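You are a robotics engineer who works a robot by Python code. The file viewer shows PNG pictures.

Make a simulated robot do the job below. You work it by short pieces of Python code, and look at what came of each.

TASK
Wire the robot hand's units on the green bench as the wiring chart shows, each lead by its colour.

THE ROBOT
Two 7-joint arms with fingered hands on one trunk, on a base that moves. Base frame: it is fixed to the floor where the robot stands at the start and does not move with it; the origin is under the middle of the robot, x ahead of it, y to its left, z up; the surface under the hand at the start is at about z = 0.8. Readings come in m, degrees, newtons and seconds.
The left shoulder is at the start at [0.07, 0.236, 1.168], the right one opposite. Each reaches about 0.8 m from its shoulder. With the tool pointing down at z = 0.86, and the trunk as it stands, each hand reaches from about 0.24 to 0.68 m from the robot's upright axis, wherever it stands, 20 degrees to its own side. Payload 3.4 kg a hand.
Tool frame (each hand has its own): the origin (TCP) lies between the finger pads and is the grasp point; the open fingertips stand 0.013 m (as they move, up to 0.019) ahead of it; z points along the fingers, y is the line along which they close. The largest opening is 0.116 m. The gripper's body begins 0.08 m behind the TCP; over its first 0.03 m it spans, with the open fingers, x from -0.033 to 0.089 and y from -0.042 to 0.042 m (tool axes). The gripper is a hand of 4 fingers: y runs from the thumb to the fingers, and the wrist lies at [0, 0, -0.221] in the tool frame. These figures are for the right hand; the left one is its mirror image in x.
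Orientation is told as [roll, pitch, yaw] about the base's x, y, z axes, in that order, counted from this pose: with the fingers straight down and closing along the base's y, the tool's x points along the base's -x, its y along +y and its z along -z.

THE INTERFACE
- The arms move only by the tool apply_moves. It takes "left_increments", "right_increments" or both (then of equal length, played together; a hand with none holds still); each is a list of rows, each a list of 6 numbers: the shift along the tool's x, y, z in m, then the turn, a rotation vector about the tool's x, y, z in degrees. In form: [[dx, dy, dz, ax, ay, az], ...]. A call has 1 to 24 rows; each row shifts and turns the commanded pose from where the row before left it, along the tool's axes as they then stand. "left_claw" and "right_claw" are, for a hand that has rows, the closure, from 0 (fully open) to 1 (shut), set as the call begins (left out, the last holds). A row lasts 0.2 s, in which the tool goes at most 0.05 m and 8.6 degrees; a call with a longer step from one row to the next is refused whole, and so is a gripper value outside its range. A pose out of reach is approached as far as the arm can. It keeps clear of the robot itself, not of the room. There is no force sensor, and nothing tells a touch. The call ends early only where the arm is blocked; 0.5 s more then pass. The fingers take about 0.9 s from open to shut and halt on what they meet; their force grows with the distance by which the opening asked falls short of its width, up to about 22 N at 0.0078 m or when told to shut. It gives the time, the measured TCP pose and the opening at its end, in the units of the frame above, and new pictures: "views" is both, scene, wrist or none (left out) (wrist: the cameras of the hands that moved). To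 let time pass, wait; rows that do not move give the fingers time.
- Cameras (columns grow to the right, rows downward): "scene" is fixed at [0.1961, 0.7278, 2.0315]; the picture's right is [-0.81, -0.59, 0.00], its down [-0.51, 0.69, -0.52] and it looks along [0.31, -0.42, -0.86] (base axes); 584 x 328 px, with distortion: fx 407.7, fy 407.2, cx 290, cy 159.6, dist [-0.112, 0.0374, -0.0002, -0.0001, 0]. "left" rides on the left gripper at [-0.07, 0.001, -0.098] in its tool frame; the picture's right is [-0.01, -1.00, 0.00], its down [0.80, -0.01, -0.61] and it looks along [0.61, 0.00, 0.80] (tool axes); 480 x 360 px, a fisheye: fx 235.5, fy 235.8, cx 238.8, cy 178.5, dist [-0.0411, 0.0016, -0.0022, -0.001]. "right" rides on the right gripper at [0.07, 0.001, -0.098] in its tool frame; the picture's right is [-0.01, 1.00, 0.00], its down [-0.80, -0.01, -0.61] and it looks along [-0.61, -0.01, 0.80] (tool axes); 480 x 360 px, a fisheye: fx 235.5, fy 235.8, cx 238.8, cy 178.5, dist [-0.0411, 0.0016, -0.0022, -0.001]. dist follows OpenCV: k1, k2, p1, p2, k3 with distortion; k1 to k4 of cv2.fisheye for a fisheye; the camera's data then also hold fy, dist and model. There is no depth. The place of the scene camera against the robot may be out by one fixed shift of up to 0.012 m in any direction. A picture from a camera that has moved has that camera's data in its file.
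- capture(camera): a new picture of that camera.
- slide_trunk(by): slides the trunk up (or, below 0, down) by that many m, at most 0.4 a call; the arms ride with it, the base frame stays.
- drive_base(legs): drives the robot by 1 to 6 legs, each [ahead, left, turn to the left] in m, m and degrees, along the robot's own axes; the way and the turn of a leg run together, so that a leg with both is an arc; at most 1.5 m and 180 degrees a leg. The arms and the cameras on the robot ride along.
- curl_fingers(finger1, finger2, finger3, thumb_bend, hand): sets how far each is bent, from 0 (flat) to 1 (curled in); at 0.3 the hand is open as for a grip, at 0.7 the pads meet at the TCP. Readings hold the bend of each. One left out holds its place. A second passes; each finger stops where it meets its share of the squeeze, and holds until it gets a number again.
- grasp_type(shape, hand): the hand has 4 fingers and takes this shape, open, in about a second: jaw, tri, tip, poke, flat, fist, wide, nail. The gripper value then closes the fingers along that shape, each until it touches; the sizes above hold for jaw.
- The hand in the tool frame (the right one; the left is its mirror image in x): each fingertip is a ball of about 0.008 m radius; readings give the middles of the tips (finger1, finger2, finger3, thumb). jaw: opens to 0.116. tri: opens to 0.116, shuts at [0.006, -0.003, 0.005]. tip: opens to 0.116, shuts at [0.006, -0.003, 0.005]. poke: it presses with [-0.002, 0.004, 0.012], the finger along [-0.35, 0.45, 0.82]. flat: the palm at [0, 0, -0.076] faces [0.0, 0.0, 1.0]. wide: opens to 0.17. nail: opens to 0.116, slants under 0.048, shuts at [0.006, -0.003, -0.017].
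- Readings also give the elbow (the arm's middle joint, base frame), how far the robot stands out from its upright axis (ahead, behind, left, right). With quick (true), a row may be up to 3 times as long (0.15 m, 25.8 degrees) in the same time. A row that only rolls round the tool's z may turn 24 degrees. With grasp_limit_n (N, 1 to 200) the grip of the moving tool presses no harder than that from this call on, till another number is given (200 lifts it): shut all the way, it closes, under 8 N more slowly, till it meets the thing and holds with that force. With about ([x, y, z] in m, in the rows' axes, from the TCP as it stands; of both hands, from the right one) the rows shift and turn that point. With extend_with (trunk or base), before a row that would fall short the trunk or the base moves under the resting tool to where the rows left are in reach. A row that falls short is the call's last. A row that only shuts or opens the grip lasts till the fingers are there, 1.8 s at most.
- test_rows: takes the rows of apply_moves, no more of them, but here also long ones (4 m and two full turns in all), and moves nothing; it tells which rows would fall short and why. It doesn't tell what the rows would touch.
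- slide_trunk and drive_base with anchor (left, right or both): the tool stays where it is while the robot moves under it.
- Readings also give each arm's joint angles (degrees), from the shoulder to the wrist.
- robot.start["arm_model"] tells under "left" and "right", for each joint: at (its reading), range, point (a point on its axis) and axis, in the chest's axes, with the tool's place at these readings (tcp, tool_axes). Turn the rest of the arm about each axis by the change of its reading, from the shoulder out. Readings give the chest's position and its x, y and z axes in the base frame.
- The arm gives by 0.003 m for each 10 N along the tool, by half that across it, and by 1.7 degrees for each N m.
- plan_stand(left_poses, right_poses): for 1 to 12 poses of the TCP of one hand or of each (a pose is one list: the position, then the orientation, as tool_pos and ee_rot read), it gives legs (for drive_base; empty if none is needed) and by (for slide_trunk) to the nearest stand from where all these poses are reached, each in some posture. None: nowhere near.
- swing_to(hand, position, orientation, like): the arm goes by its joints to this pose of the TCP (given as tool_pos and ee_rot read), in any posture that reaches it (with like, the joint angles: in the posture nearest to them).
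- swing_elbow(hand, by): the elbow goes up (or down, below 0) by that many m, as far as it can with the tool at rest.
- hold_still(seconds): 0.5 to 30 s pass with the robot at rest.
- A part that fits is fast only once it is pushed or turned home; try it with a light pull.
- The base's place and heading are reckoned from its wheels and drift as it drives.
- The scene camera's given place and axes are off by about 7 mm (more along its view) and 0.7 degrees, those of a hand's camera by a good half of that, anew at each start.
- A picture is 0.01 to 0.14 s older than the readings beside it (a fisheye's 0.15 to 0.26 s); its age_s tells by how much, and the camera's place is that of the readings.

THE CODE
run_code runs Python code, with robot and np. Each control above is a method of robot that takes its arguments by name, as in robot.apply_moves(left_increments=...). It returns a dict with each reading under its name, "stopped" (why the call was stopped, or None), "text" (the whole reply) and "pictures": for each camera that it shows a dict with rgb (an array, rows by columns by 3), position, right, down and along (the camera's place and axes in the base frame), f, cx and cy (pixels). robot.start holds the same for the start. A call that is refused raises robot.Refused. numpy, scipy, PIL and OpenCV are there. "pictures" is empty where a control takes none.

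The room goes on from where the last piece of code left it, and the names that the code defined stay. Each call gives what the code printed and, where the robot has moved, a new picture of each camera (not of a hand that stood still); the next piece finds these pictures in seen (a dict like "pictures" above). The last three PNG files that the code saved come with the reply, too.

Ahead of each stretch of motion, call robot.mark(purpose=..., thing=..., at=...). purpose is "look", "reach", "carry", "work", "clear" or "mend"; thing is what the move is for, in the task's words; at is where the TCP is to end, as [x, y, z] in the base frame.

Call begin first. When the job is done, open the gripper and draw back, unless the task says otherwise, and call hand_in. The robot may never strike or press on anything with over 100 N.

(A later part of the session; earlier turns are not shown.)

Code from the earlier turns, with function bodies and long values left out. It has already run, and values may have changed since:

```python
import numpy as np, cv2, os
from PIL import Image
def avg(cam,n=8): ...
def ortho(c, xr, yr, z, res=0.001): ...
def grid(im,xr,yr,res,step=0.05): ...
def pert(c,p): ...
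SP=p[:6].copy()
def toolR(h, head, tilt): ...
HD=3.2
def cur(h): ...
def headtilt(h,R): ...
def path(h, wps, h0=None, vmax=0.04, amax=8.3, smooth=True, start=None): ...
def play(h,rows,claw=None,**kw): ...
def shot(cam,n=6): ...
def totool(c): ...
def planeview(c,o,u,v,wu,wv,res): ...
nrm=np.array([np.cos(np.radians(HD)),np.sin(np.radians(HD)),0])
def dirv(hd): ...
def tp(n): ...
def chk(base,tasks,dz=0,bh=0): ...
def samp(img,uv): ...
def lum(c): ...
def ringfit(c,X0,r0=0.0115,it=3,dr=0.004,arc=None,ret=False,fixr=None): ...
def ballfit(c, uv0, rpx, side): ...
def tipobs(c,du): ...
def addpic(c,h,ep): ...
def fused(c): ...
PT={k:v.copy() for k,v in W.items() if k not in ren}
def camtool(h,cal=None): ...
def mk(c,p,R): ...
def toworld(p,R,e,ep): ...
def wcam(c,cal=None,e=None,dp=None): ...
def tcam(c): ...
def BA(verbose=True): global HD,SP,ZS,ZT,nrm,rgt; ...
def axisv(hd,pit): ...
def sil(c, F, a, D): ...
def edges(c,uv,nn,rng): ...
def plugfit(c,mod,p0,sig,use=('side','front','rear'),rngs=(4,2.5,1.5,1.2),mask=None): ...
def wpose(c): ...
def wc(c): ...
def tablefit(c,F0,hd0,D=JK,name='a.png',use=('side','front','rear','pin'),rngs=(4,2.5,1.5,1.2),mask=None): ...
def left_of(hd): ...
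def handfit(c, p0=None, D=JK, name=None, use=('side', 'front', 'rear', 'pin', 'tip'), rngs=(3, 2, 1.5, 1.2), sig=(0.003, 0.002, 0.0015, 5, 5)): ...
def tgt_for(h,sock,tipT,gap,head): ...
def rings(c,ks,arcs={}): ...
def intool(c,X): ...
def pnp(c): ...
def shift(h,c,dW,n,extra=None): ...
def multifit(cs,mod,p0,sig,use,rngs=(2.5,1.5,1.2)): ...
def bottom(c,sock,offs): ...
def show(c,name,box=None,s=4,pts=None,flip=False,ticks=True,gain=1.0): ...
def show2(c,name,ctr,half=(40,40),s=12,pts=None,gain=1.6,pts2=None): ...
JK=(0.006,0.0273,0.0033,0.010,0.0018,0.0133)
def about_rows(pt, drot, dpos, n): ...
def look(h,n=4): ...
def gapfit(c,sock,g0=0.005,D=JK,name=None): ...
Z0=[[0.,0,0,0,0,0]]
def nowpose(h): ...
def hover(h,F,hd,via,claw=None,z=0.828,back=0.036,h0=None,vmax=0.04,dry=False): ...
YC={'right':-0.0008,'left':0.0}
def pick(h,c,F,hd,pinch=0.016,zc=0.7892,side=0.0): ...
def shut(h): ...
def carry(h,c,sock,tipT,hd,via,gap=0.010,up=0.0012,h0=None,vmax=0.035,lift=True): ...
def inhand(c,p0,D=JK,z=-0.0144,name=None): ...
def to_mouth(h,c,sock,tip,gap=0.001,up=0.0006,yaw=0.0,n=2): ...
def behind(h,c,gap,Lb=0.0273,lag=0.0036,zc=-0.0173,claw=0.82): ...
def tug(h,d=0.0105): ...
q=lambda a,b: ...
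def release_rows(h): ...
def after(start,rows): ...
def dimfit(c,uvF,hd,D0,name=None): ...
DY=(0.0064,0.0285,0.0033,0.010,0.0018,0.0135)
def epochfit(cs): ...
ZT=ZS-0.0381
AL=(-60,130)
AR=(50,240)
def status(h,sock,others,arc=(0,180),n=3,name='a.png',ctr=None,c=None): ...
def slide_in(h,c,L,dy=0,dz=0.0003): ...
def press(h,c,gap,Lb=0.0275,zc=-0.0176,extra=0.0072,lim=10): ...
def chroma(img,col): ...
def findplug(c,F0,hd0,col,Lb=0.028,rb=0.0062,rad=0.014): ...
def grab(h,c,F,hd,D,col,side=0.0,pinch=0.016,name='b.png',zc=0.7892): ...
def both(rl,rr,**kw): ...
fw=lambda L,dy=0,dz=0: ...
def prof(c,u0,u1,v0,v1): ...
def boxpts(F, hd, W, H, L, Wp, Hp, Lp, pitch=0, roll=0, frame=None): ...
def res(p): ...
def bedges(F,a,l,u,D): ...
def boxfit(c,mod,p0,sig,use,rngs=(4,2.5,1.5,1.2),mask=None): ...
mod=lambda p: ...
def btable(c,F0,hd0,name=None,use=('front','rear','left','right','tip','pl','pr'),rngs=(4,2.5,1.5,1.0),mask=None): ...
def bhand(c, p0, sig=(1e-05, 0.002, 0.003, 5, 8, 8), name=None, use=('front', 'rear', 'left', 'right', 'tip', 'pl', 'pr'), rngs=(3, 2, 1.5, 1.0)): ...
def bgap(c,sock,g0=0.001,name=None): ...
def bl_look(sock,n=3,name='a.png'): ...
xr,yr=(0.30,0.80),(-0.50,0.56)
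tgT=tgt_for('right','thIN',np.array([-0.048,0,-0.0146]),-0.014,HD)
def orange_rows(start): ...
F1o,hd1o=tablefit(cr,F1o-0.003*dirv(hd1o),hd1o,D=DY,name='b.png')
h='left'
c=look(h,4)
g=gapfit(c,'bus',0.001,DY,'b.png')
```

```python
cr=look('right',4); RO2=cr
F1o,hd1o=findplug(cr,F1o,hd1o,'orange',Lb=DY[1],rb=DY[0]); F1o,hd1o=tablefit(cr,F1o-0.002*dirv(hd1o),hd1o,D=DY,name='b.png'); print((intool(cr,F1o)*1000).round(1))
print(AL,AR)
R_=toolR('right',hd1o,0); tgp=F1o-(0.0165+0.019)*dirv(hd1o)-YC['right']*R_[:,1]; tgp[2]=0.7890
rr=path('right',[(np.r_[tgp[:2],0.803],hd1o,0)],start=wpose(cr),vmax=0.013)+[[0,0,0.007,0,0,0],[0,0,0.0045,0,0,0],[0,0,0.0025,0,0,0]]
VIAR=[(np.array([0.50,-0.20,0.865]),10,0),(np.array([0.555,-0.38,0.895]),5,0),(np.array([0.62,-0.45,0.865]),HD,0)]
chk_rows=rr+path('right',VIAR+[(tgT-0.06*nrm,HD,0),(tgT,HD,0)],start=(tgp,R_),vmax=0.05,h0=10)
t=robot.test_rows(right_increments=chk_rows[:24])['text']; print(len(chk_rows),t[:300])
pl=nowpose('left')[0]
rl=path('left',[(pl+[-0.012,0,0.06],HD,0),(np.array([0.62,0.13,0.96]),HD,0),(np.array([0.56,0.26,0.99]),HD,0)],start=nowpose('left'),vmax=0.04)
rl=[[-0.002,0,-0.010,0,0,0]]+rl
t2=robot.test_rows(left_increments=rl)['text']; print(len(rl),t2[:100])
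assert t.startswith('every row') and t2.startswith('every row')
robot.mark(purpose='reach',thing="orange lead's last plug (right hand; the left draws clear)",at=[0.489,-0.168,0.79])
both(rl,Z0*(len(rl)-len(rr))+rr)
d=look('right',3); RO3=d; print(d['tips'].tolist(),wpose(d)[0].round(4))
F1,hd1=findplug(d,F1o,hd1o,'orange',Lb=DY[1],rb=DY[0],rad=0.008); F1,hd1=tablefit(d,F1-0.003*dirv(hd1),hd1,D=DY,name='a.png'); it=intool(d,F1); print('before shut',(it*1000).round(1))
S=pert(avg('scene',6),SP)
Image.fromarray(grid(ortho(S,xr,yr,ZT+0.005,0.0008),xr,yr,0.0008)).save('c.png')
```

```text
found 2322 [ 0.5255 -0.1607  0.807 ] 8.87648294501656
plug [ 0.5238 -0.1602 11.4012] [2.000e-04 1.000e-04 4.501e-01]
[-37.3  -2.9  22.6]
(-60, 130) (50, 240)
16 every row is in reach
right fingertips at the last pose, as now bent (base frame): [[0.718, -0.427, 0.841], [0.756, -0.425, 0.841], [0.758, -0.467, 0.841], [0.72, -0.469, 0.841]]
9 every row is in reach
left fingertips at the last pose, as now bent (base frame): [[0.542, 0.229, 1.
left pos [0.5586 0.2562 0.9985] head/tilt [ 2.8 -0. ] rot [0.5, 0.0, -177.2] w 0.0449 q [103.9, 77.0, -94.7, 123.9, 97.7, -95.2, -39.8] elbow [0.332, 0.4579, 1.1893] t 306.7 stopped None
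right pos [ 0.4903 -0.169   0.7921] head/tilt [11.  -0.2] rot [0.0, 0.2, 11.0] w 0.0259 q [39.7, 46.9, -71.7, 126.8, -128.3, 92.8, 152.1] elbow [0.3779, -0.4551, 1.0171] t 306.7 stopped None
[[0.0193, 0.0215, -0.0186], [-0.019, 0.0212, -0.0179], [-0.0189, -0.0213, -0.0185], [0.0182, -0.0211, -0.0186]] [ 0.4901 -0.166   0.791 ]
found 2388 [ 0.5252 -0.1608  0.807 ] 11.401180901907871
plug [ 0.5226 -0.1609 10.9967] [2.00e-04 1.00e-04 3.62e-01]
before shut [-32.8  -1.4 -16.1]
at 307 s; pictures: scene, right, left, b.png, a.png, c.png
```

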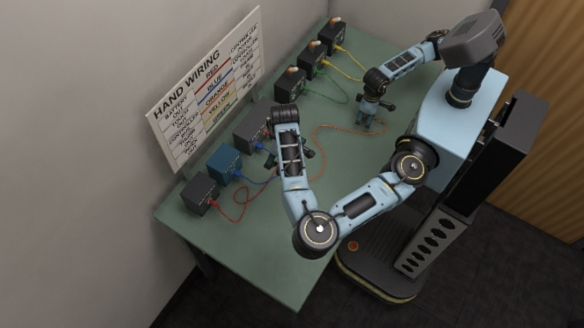

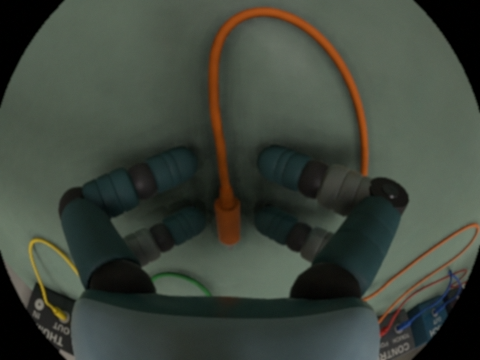

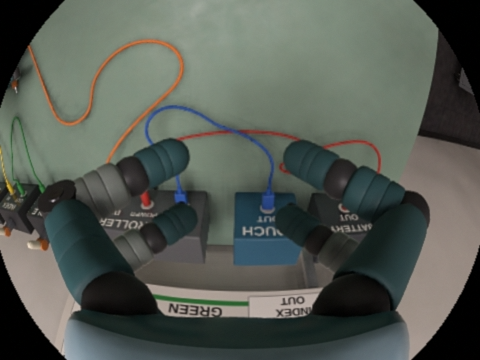

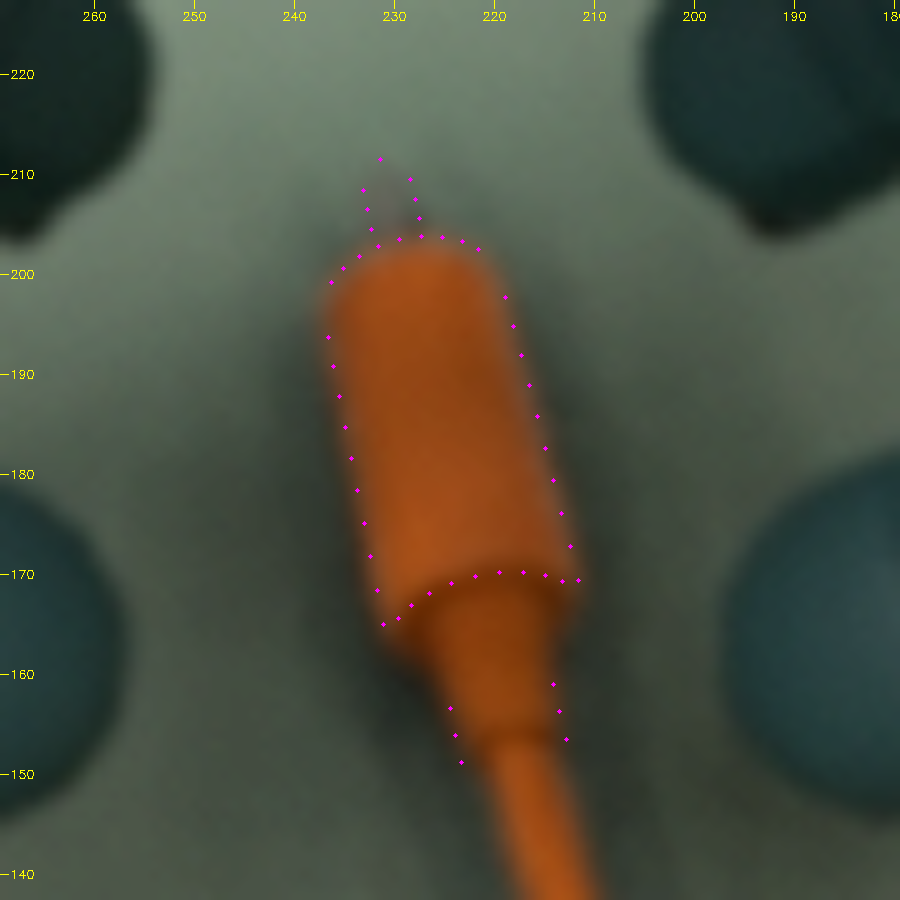

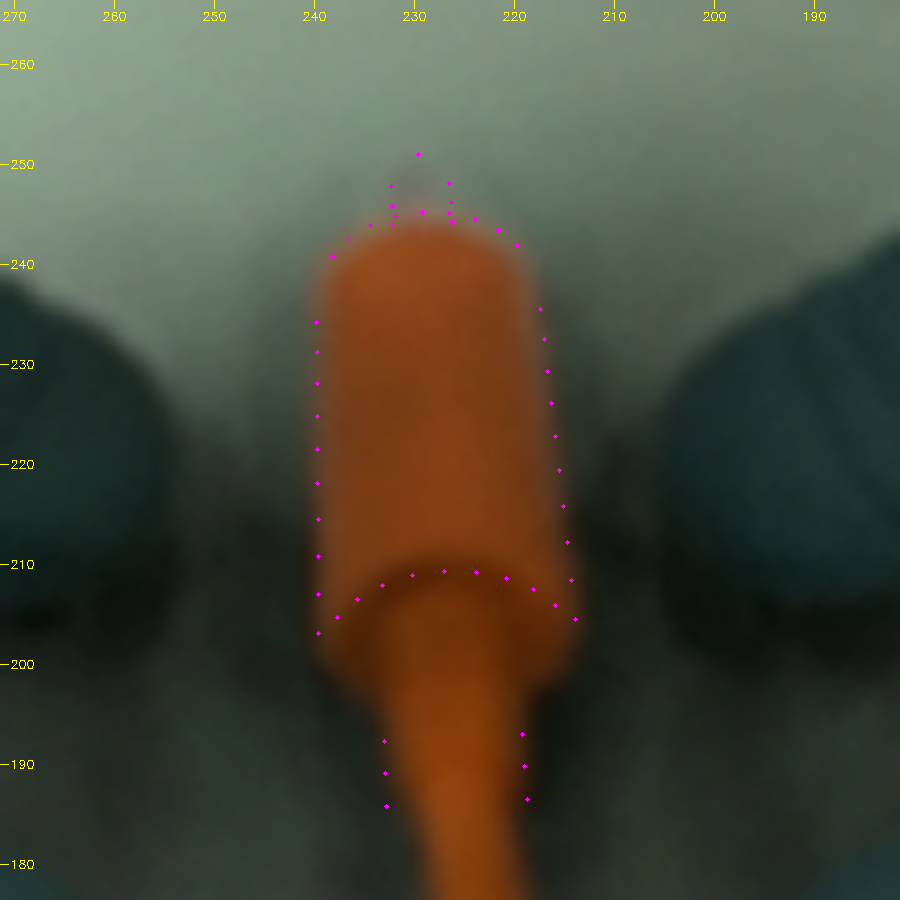

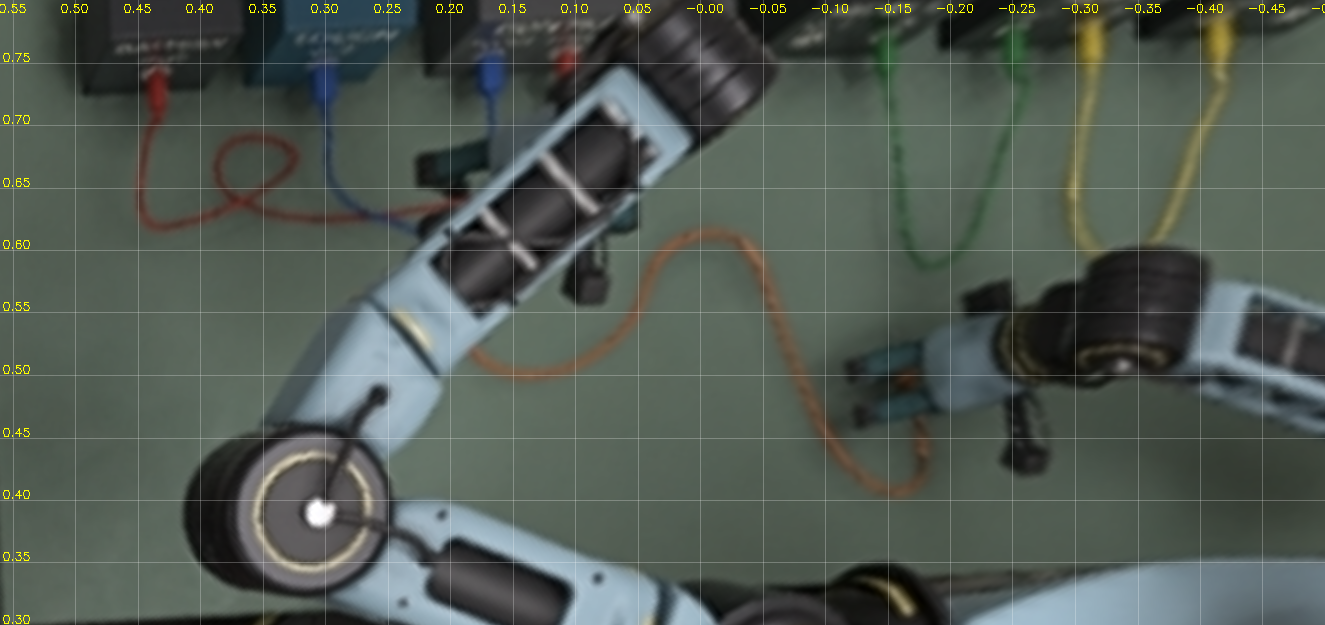

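```python
h='right'
robot.mark(purpose='carry',thing="orange lead's last plug to THUMB IN",at=[0.719,-0.448,0.826])
play(h,[[0,0,-0.0008,0,0,0]]+Z0*3,claw=1.0,grasp_limit_n=5)
d=look(h,2); print('shut',d['tips'].tolist(),wpose(d)[0].round(4)); RO4=d
F2,hd2=tablefit(d,F1-wpose(d)[1][:,1]*(it[1]-YC[h]),hd1,D=DY,name='c.png',use=('side','front','rear')); it=intool(d,F2)
yaw=(hd2-headtilt(h,wpose(d)[1])[0]+180)%360-180; print('held',(it*1000).round(1),'yaw',round(yaw,1))
tp=d['tips']; fr=tp[tp[:,0]<0]; sep=abs(fr[0,1]-fr[1,1]); print('sep',sep)
assert 0.029<-it[0]<0.041 and abs(it[1])<0.0035 and 0.022<sep<0.0285
pT,_,_,_=handfit(d,[-it[0],it[1],it[2],yaw,0],D=DY,use=('side','front','rear'),rngs=(2.5,1.5,1.2),sig=(1e-5,.002,.003,5,10))
tipT=np.array([it[0]-DY[5],it[1]+DY[5]*np.sin(np.radians(yaw)),it[2]+0.0015]); hh=HD-yaw*0.7
tg=tgt_for(h,'thIN',tipT,0.008,hh)+[0,0,0.0008]; pw,Rw=wpose(d); pre=tg-0.010*nrm+[0,0,0.001]
rows=[[0,0,-0.009,0,0,0],[0,0,-0.014,0,0,0]]+path(h,VIAR+[(pre-0.03*nrm+[0,0,0.008],hh,0),(pre,hh,0)],start=(pw+[0,0,0.0215],Rw),h0=10,vmax=0.045)+path(h,[(tg,hh,0)],start=(pre,toolR(h,hh,0)),vmax=0.0065)+Z0*2
print(len(rows)); play(h,rows,claw=1.0,grasp_limit_n=4)
c=look(h,2); RO5=c; rings(c,['thIN','idxIN'],{'thIN':(0,180),'idxIN':AL}); pnp(c); c['hole']=intool(c,PT['thIN']); print('hole',(c['hole']*1000).round(1),(c['tips']*1000).round(1).tolist())
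p,F_,a_,im=handfit(c,pT,D=DY,use=('side','front','rear'),rngs=(3,2.5,1.5,1.2),sig=(1e-5,.002,.003,5,10),name='b.png')
show2(c,'a.png',(230,236),(32,40),12,gain=2.2)
```

```text
right pos [ 0.49   -0.1687  0.7918] head/tilt [11.2 -0.4] rot [-0.1, 0.4, 11.2] w 0.0032 q [39.7, 46.7, -71.7, 126.6, -128.1, 92.9, 152.1] elbow [0.3789, -0.4524, 1.0177] t 308.2 stopped None
shut [[0.0192, 0.0093, -0.017], [-0.0193, 0.0128, -0.0174], [-0.019, -0.0128, -0.0179], [0.019, -0.0079, -0.0176]] [ 0.4895 -0.1658  0.7911]
plug [ 0.5221 -0.1605  7.3077] [3.000e-04 2.000e-04 4.762e-01]
held [-32.9  -1.3 -16.1] yaw -4.2
sep 0.0256
in hand [ 32.9  -1.2 -15.3] [-4.2 -2.3] sd [0.  0.1 0.1] [0.4 0.3] tip [-46.3  -2.2 -14.8]
16
right pos [ 0.7192 -0.4487  0.8256] head/tilt [5.5 0.1] rot [-0.1, -0.1, 5.5] w 0.0025 q [55.7, 49.2, -54.5, 63.7, -113.0, 87.2, 92.5] elbow [0.4114, -0.465, 1.073] t 313.1 stopped None
  thIN [224.3 252.9] 10.93 [ 0.1 -2.5  0.8] 0.01 48
  idxIN [414.1 240.1] 11.19 [ 0.1 -2.8  1. ] 0.09 64
pnp [-0.3  2.3 -0.6] [-0.03  0.01  0.06] 6.5
hole [-52.6  -5.  -14.1] [[19.2, 9.3, -17.0], [-18.3, 11.7, -17.2], [-19.4, -11.8, -18.3], [19.6, -6.6, -17.0]]
in hand [ 32.9  -0.8 -13.4] [-4.  -8.8] sd [0.  0.1 0.2] [0.4 0.5] tip [-46.2  -1.7 -11.3]
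at 313 s; pictures: scene, right, c.png, b.png, a.png
```

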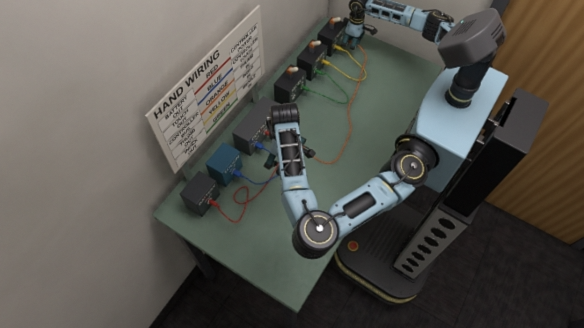

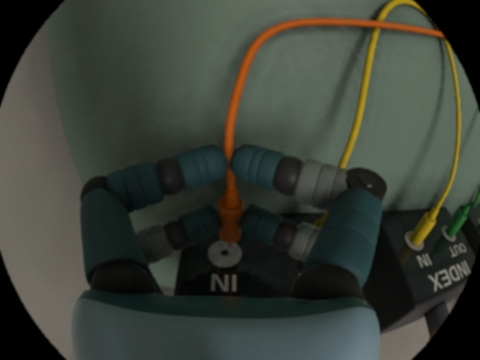

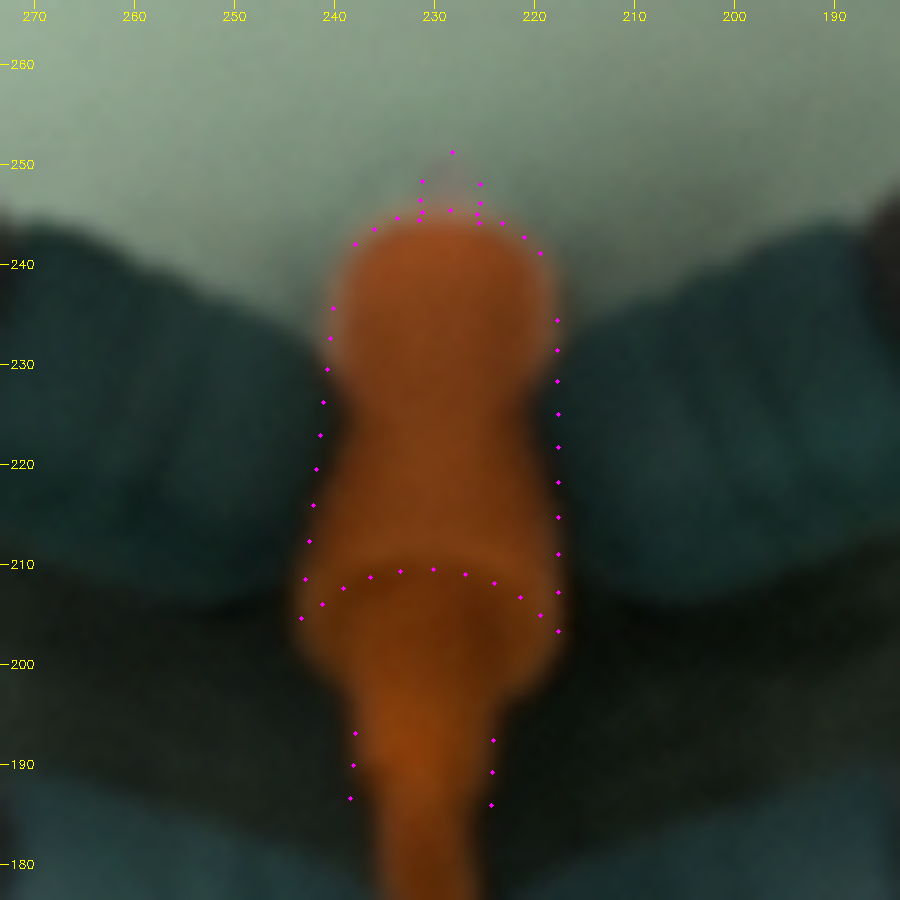

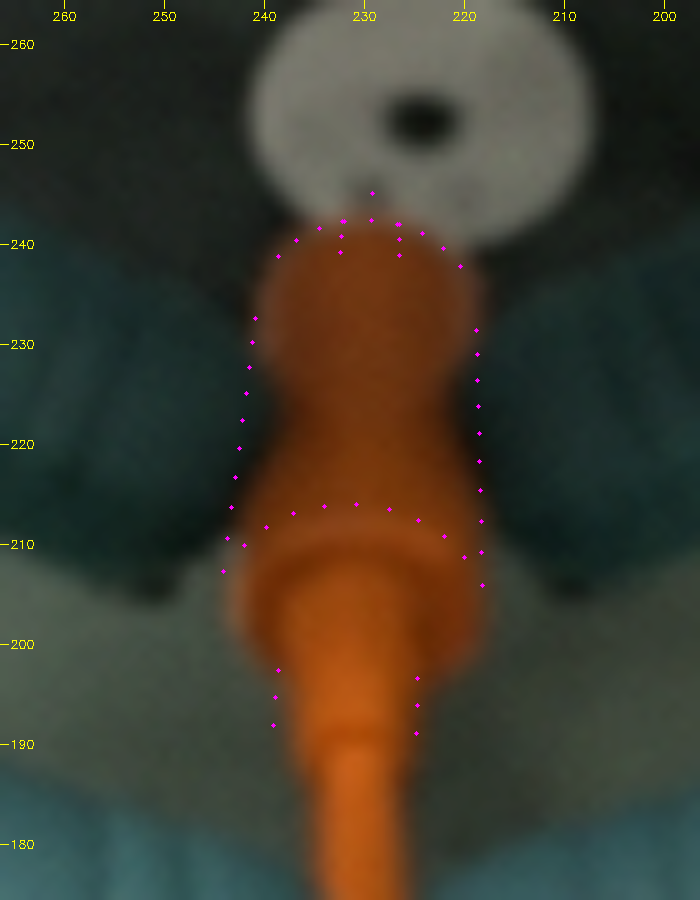

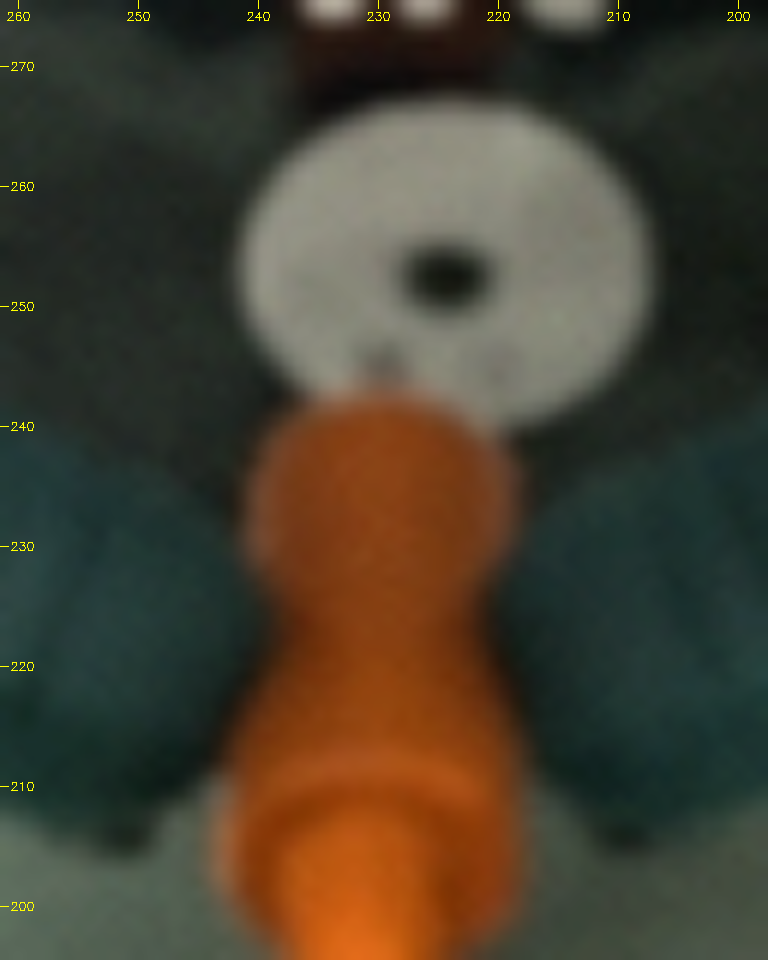

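```python
tip=np.array([-0.0472,-0.0013,-0.0128])
robot.mark(purpose='work',thing="orange plug into THUMB IN",at=[0.732,-0.451,0.827])
nT=wpose(c)[1].T@nrm; print(nT.round(3))
dd=c['hole']-tip-0.001*nT+[0,0,-0.0004]; print((dd*1000).round(1))
play(h,[[float(dd[0]),float(dd[1]),float(dd[2]),0,0,0]]+Z0*2)
c=look(h,2); RO6=c; rings(c,['thIN','idxIN'],{'thIN':(0,180),'idxIN':AL}); pnp(c); c['hole']=intool(c,PT['thIN']); e=c['hole']-tip; print('err',(e*1000).round(1),(c['tips']*1000).round(1).tolist())
show2(c,'a.png',(230,234),(28,34),14,gain=2.6,pts=[c['obs']['thIN']])
```

```text
[-0.999 -0.052  0.002]
[-4.4 -3.7 -1.7]
right pos [ 0.7231 -0.4518  0.827 ] head/tilt [5.5 0.1] rot [0.0, -0.1, 5.5] w 0.0025 q [56.6, 48.4, -54.5, 62.0, -113.2, 87.4, 91.5] elbow [0.4142, -0.4617, 1.0751] t 313.8 stopped None
  thIN [227.4 247.8] 10.98 [ 0.2 -3.3  0.3] 0.09 44
  idxIN [416.2 235.6] 11.11 [ 0.2 -3.7  0.4] 0.08 63
pnp [-0.4  3.  -0.1] [0.   0.   0.08] 10.5
err [-2.2 -1.6  0.6] [[19.2, 9.3, -17.0], [-18.3, 11.7, -17.2], [-19.4, -11.8, -18.3], [19.6, -6.6, -17.0]]
at 314 s; pictures: scene, right, a.png
```

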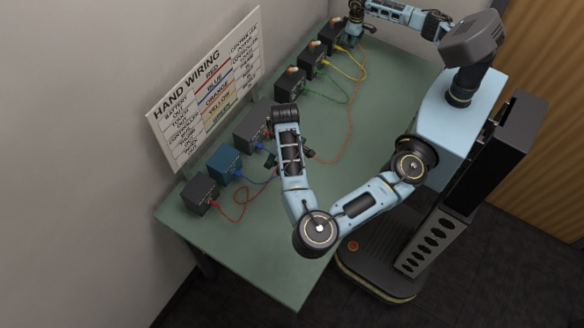

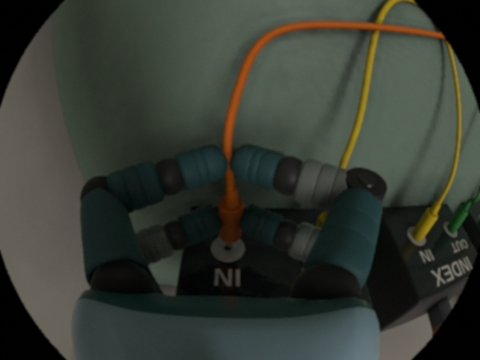

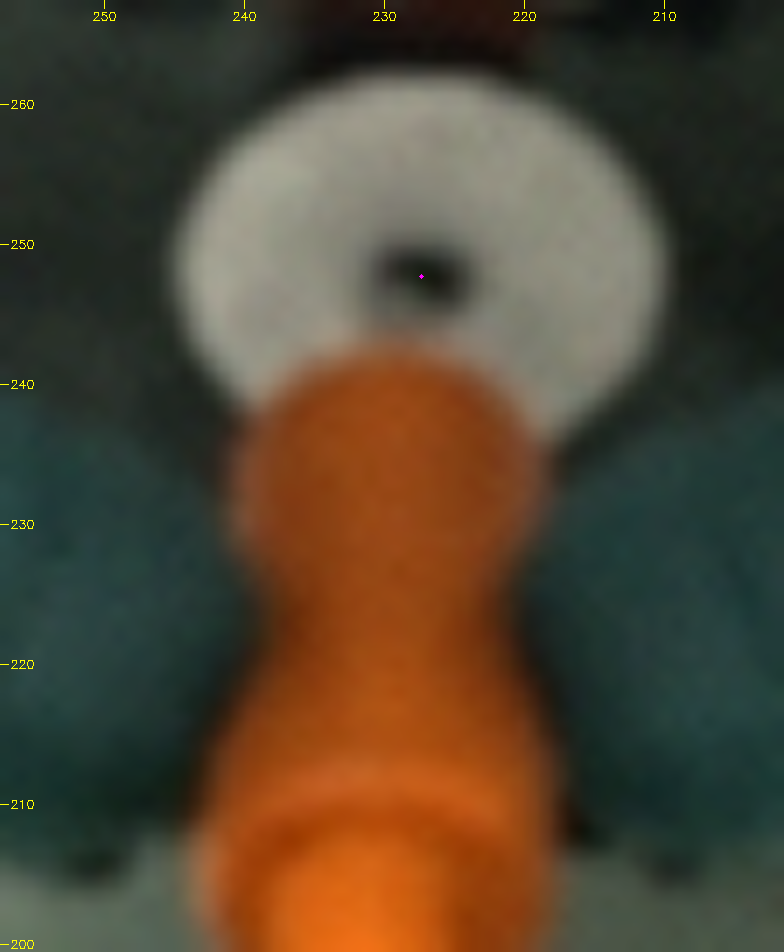

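```python
play(h,[fw(0.0008,-0.0012,-0.0003),fw(0.0033),fw(0.0035,0,0.0002),fw(0.0035,0,0.0002)]+Z0*2,claw=1.0,grasp_limit_n=5)
c=look(h,2); RO7=c; rings(c,['thIN','idxIN'],{'thIN':(15,165),'idxIN':AL}); pnp(c); c['hole']=intool(c,PT['thIN']); print('hole',(c['hole']*1000).round(1),(c['tips']*1000).round(1).tolist())
g=gapfit(c,'thIN',0.007,DY,None); show2(c,'a.png',(230,222),(32,40),12,gain=2.8,pts=[c['obs']['thIN']])
```

```text
right pos [ 0.7326 -0.4528  0.8271] head/tilt [5.6 0.2] rot [-0.1, -0.2, 5.6] w 0.0024 q [58.4, 45.8, -55.0, 57.1, -114.0, 87.0, 89.4] elbow [0.4278, -0.4552, 1.0759] t 315.3 stopped None
  thIN [231.3 239.1] 10.94 [ 0.1 -1.9  0.8] 0.02 34
  idxIN [423.2 228.4] 11.06 [ 0.1 -2.5  1. ] 0.09 63
pnp [-0.5  1.7 -0.5] [-0.03  0.01  0.05] 3.7
hole [-40.2  -0.1 -12.3] [[19.2, 9.3, -17.0], [-18.3, 11.7, -17.2], [-19.0, -11.0, -18.8], [19.0, -8.0, -16.9]]
gap mm 6.1 yaw [1.4]
at 315 s; pictures: scene, right, a.png
```

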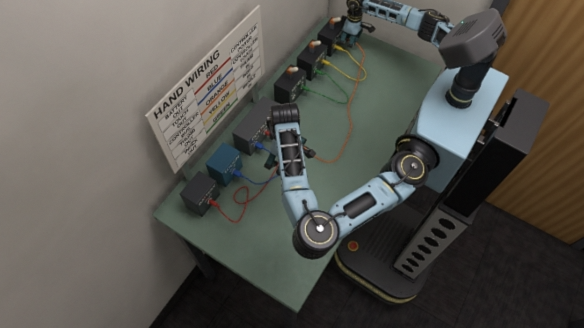

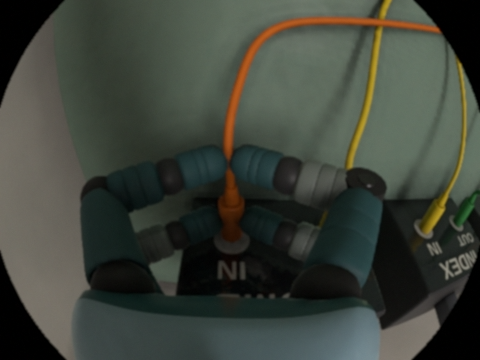

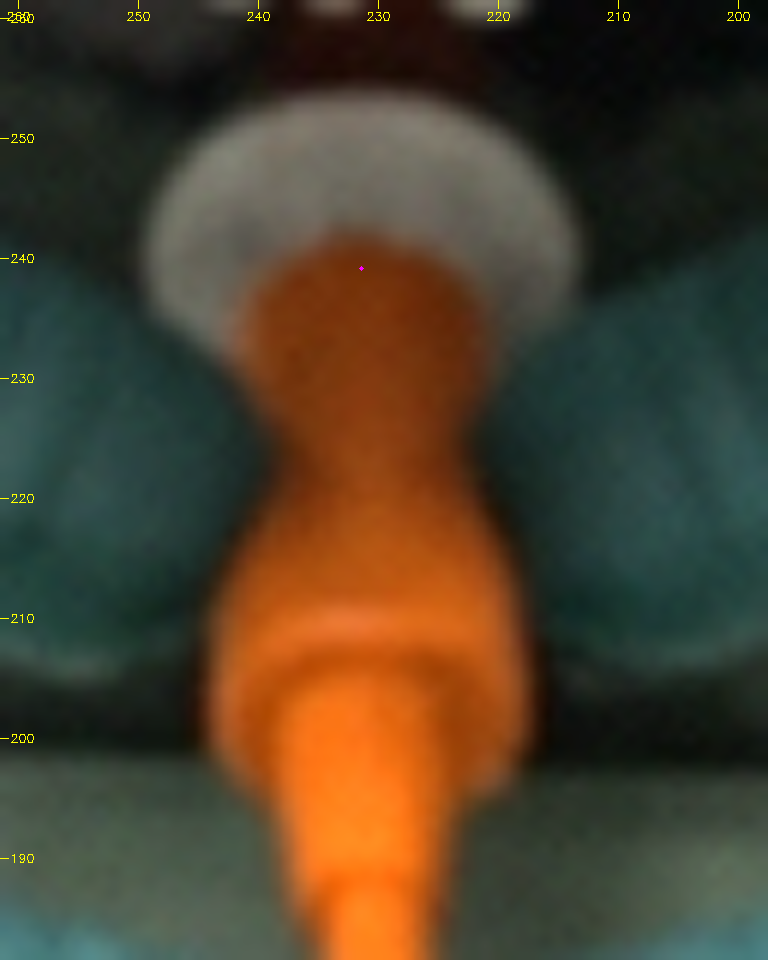

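```python
R=toolR(h,HD,0); want=np.array([-(0.0275+0.028+0.0062+0.0035),YC[h],-0.0174]); tg=PT['thIN']-R@want
pw,Rw=wpose(c)
rows=[[0.002,0,0,0,0,0]]+Z0+path(h,[(tg,HD,0)],start=(pw+0.002*Rw[:,0],Rw),vmax=0.012)+Z0*2
play(h,rows,claw=0.82)
c=look(h,3); RO8=c; rings(c,['thIN','idxIN'],{'thIN':(0,180),'idxIN':AL}); pnp(c); c['hole']=intool(c,PT['thIN']); print('hole',(c['hole']*1000).round(1),(c['tips']*1000).round(1).tolist())
g=gapfit(c,'thIN',0.006,DY,None); show2(c,'a.png',(230,232),(45,50),9,gain=2.4,pts=[c['obs']['thIN']])
```

```text
right pos [ 0.7074 -0.4514  0.8216] head/tilt [2.5 0. ] rot [0.2, 0.0, 2.5] w 0.0214 q [53.5, 51.5, -53.8, 67.2, -112.2, 86.8, 96.4] elbow [0.4029, -0.4729, 1.073] t 316.6 stopped None
  thIN [232.5 262.6] 11.33 [ 0.1 -1.8 -2.9] 0.01 52
  idxIN [417.9 241.7] 11.36 [-0.   0.9 -2. ] 0.09 61
pnp [1.9 1.5 1.3] [-0.12 -0.03  0.02] 10.2
hole [-62.5   0.  -15.9] [[18.5, 19.3, -16.9], [-19.1, 18.4, -18.5], [-19.9, -19.1, -17.9], [20.1, -17.7, -16.9]]
gap mm 7.9 yaw [0.8]
at 317 s; pictures: scene, right, a.png
```

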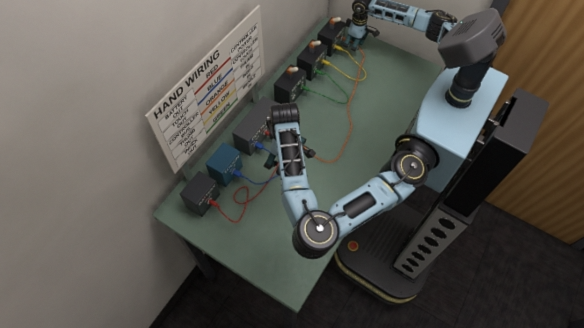

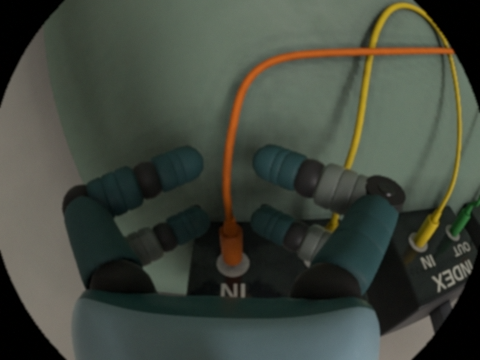

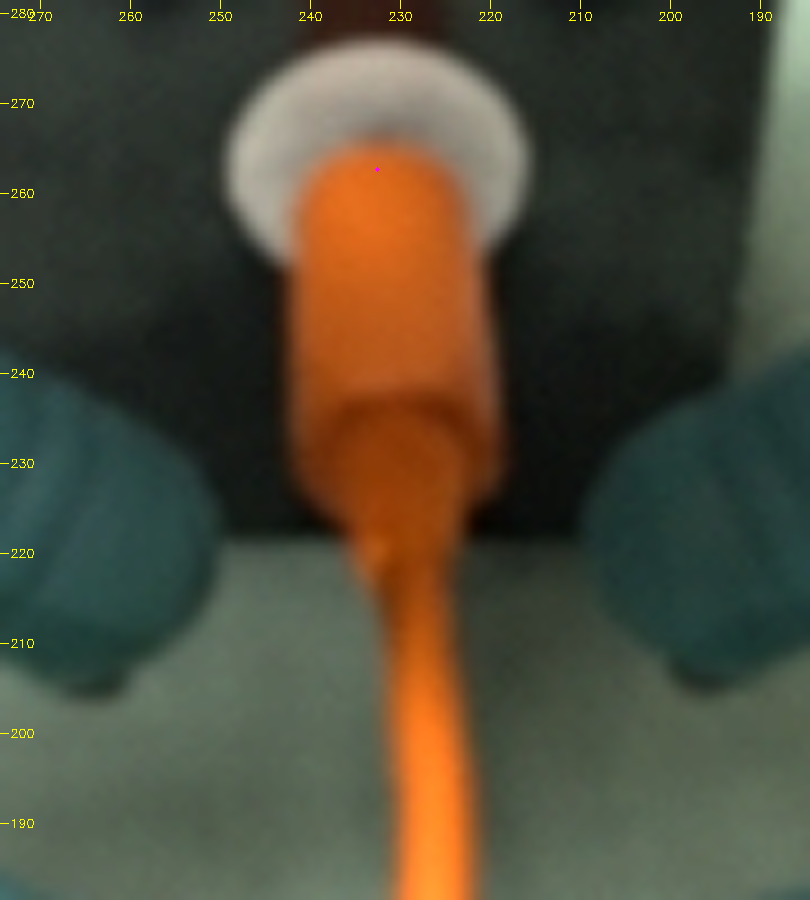

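```python
play(h,Z0)
c=look(h,3); RO9=c; rings(c,['thIN','idxIN'],{'thIN':(0,180),'idxIN':AL}); pnp(c); c['hole']=intool(c,PT['thIN']); print('hole',(c['hole']*1000).round(1),(c['tips']*1000).round(1).tolist())
g=gapfit(c,'thIN',0.007,DY,'a.png')
```

```text
right pos [ 0.7073 -0.4514  0.8217] head/tilt [ 2.5 -0.1] rot [0.3, 0.1, 2.5] w 0.0214 q [53.6, 51.5, -53.8, 67.1, -112.1, 86.9, 96.3] elbow [0.4007, -0.4697, 1.072] t 316.9 stopped None
  thIN [232.3 266.1] 11.16 [ 0.1 -1.9 -0.1] 0.05 54
  idxIN [417.2 243.7] 11.28 [ 0.1 -1.3  0.2] 0.09 62
pnp [ 0.3  1.7 -0.2] [-0.05  0.01  0.04] 3.7
hole [-64.1  -0.2 -17.4] [[18.5, 19.3, -16.9], [-19.1, 18.4, -18.5], [-19.9, -19.1, -17.9], [20.1, -17.7, -16.9]]
gap mm 7.4 yaw [1.1]
at 317 s; pictures: scene, a.png
```

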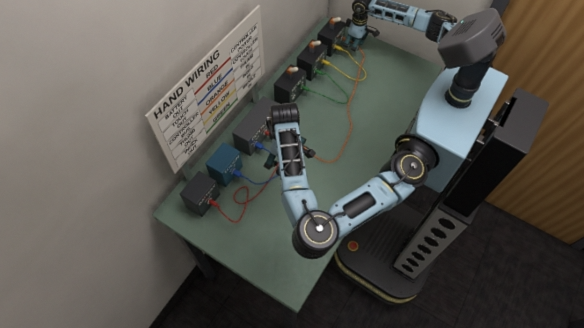

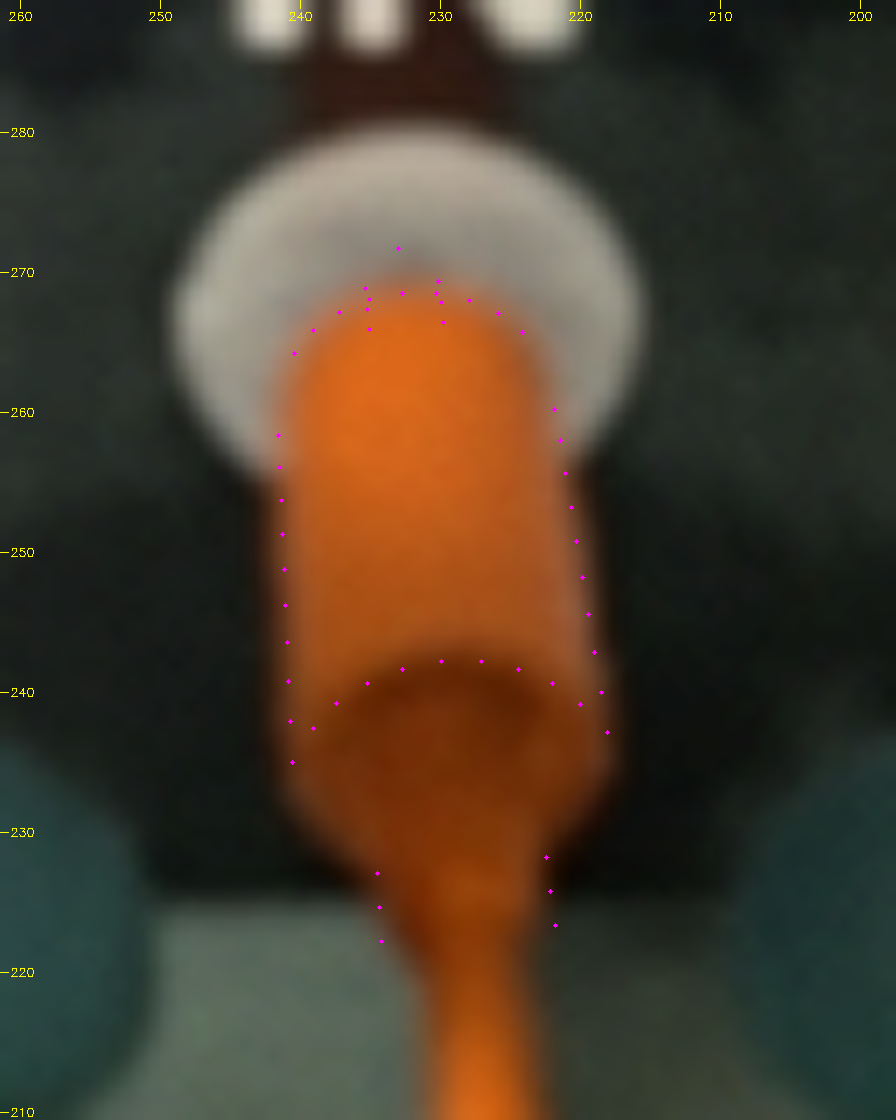

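```python
press(h,c,0.0066,Lb=0.0278,zc=-0.0179,extra=0.0082,lim=10); play(h,Z0*2)
def th_look(name):
    c=look(h,3); rings(c,['thIN','idxIN'],{'thIN':(0,180),'idxIN':AL}); pnp(c); c['hole']=intool(c,PT['thIN']); print('hole',(c['hole']*1000).round(1),(c['tips']*1000).round(1).tolist())
    g=gapfit(c,'thIN',0.001,DY,name); gapfit(c,'thIN',0.001,JK); return c,g
c,g=th_look('a.png'); RO10=c
```

```text
centre by [-2.5  0.6  0.5]
right pos [ 0.7124 -0.4507  0.8208] head/tilt [ 2.5 -0.1] rot [0.3, 0.1, 2.5] w 0.0001 q [54.3, 50.3, -54.0, 65.2, -112.5, 86.9, 95.7] elbow [0.409, -0.4683, 1.0709] t 318.3 stopped None
right pos [ 0.7202 -0.4508  0.8215] head/tilt [2.5 0.1] rot [0.2, -0.1, 2.5] w 0.0001 q [56.2, 47.6, -54.5, 60.6, -113.4, 86.7, 93.9] elbow [0.4179, -0.4604, 1.074] t 319.6 stopped None
right pos [ 0.7203 -0.4507  0.8215] head/tilt [2.5 0.2] rot [0.1, -0.2, 2.5] w 0.0001 q [56.1, 47.7, -54.5, 60.8, -113.4, 86.7, 94.0] elbow [0.4179, -0.4604, 1.074] t 320.0 stopped None
  thIN [231.5 256.3] 11.04 [ 0.1 -1.7  0.3] 0.08 40
  idxIN [424.2 234.4] 11.19 [ 0.1 -1.3  0.1] 0.09 63
pnp [ 0.1  1.6 -0.3] [0.01 0.01 0.  ] 3.1
hole [-51.3  -0.3 -17.6] [[19.4, 6.2, -15.2], [-19.3, 10.0, -18.0], [-18.2, -8.6, -17.6], [18.6, -4.1, -15.4]]
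gap mm 1.0 yaw [0.5]
gap mm 0.2 yaw [0.3]
at 320 s; pictures: scene, right, a.png
```

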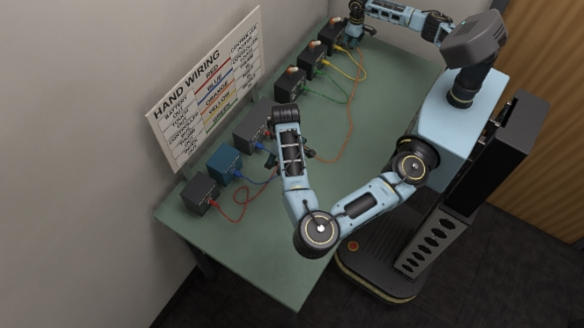

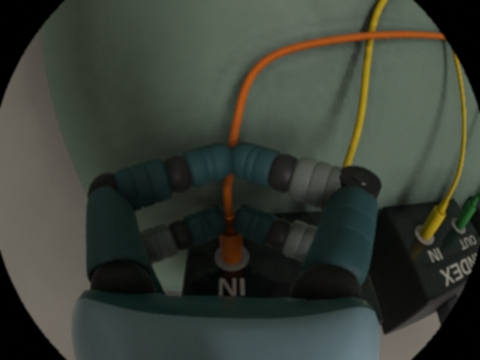

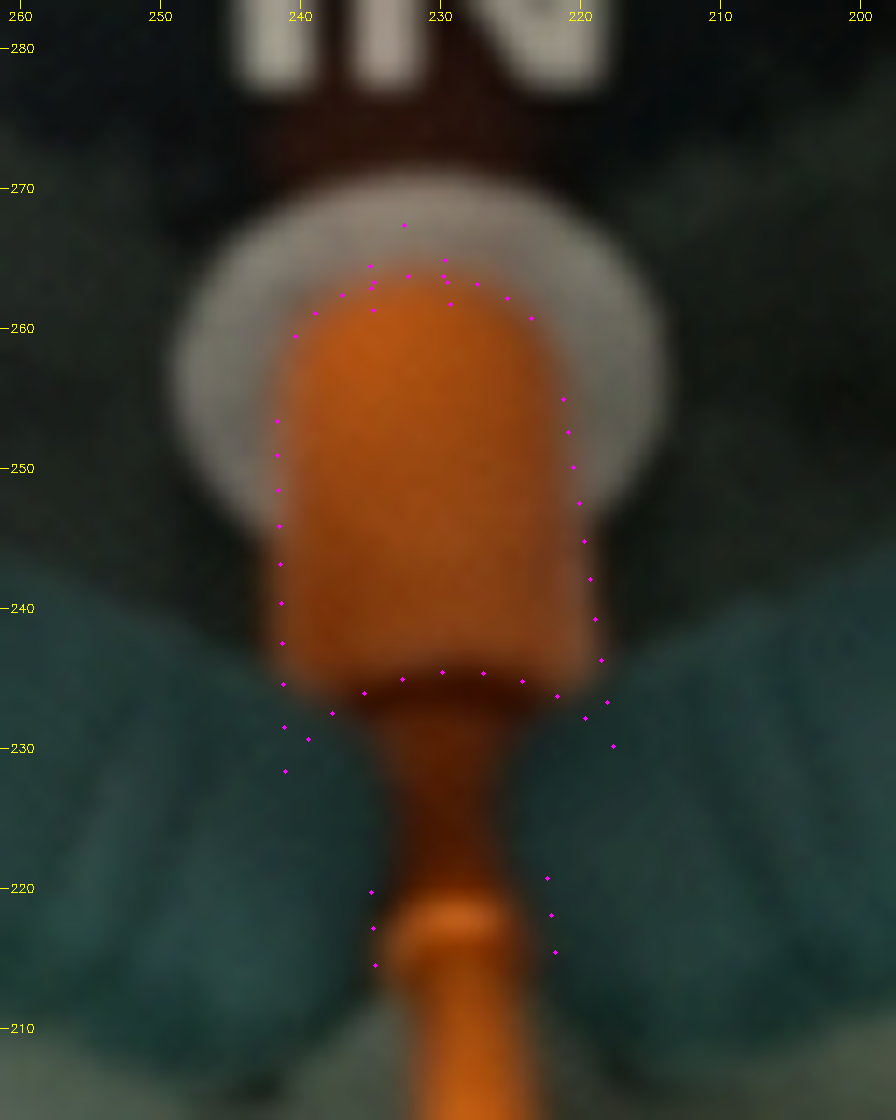

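```python
tug(h,0.011); play(h,Z0*2)
c,g=th_look('a.png'); RO11=c
```

```text
right pos [ 0.7186 -0.4484  0.8209] head/tilt [2.6 0. ] rot [0.3, 0.0, 2.6] w 0.0001 q [54.9, 49.6, -54.1, 64.3, -112.7, 87.0, 95.4] elbow [0.4104, -0.4669, 1.0711] t 321.0 stopped None
right pos [ 0.7164 -0.448   0.8218] head/tilt [ 2.7 -0.1] rot [0.5, 0.1, 2.7] w 0.0001 q [55.0, 49.6, -54.1, 64.2, -112.6, 87.1, 95.4] elbow [0.4104, -0.4669, 1.0711] t 321.5 stopped None
  thIN [228.7 258.7] 11.04 [ 0.1 -1.9  0.2] 0.01 43
  idxIN [420.7 236.8] 11.21 [ 0.1 -1.4  0.6] 0.1 64
pnp [ 0.2  1.7 -0.4] [-0.07  0.01  0.05] 3.7
hole [-54.4  -2.2 -17.5] [[19.4, 6.9, -15.7], [-19.6, 8.0, -17.1], [-19.4, -10.0, -17.8], [18.6, -4.1, -15.4]]
gap mm 1.5 yaw [-1.3]
gap mm 0.7 yaw [-0.8]
at 322 s; pictures: scene, right, a.png
```

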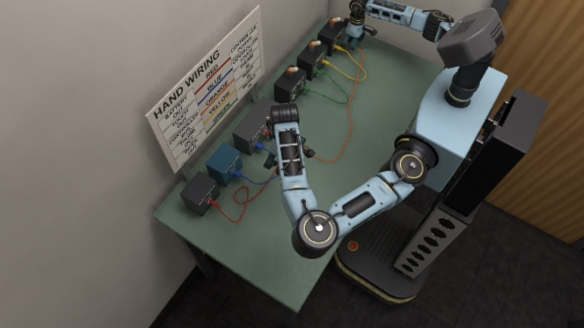

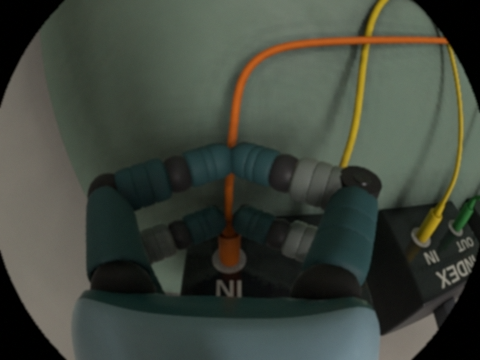

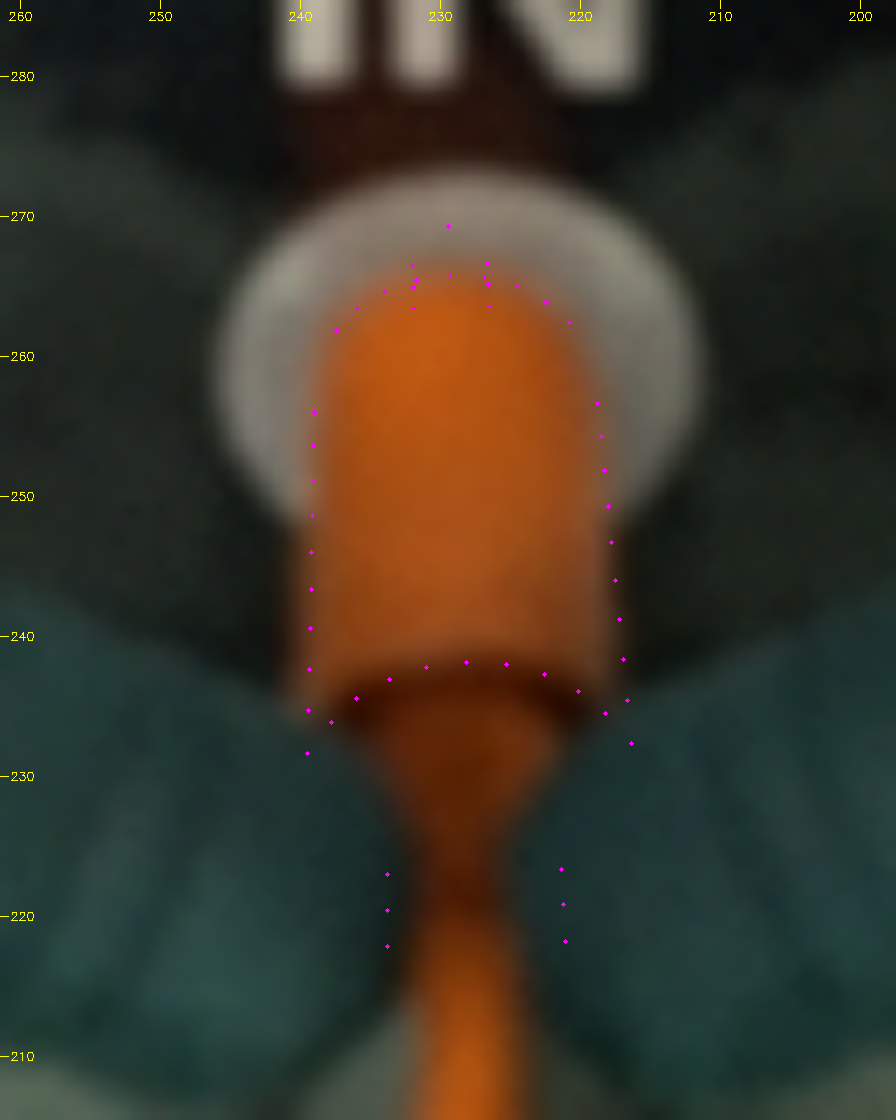

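```python
robot.mark(purpose='clear',thing="orange plug in THUMB IN",at=[0.712,-0.449,0.826])
play(h,Z0+[[0.001,0,-0.001,0,0,0],[0.001,0,-0.002,0,0,0]]+Z0*3,claw=0.66)
c=look(h,6); rings(c,['thIN','idxIN'],{'thIN':(0,180),'idxIN':AL}); pnp(c); c['hole']=intool(c,PT['thIN']); print('hole',(c['hole']*1000).round(1))
g=gapfit(c,'thIN',0.001,DY,'a.png'); gapfit(c,'thIN',0.001,JK); RO12=c
```

```text
right pos [ 0.712  -0.4504  0.8258] head/tilt [ 2.5 -0.1] rot [0.3, 0.1, 2.5] w 0.0393 q [54.5, 50.6, -53.9, 65.7, -112.4, 87.3, 95.9] elbow [0.4042, -0.4667, 1.0716] t 323.5 stopped None
  thIN [230.5 259.2] 11.0 [ 0.1 -2.1  0.4] 0.01 46
  idxIN [417.5 238. ] 11.26 [ 0.1 -1.9  0.3] 0.1 59
pnp [-0.   1.9 -0.4] [0.   0.01 0.03] 4.4
hole [-59.4  -1.3 -14.6]
gap mm 1.3 yaw [-0.2]
gap mm 0.5 yaw [-0.1]
at 324 s; pictures: scene, right, a.png
```

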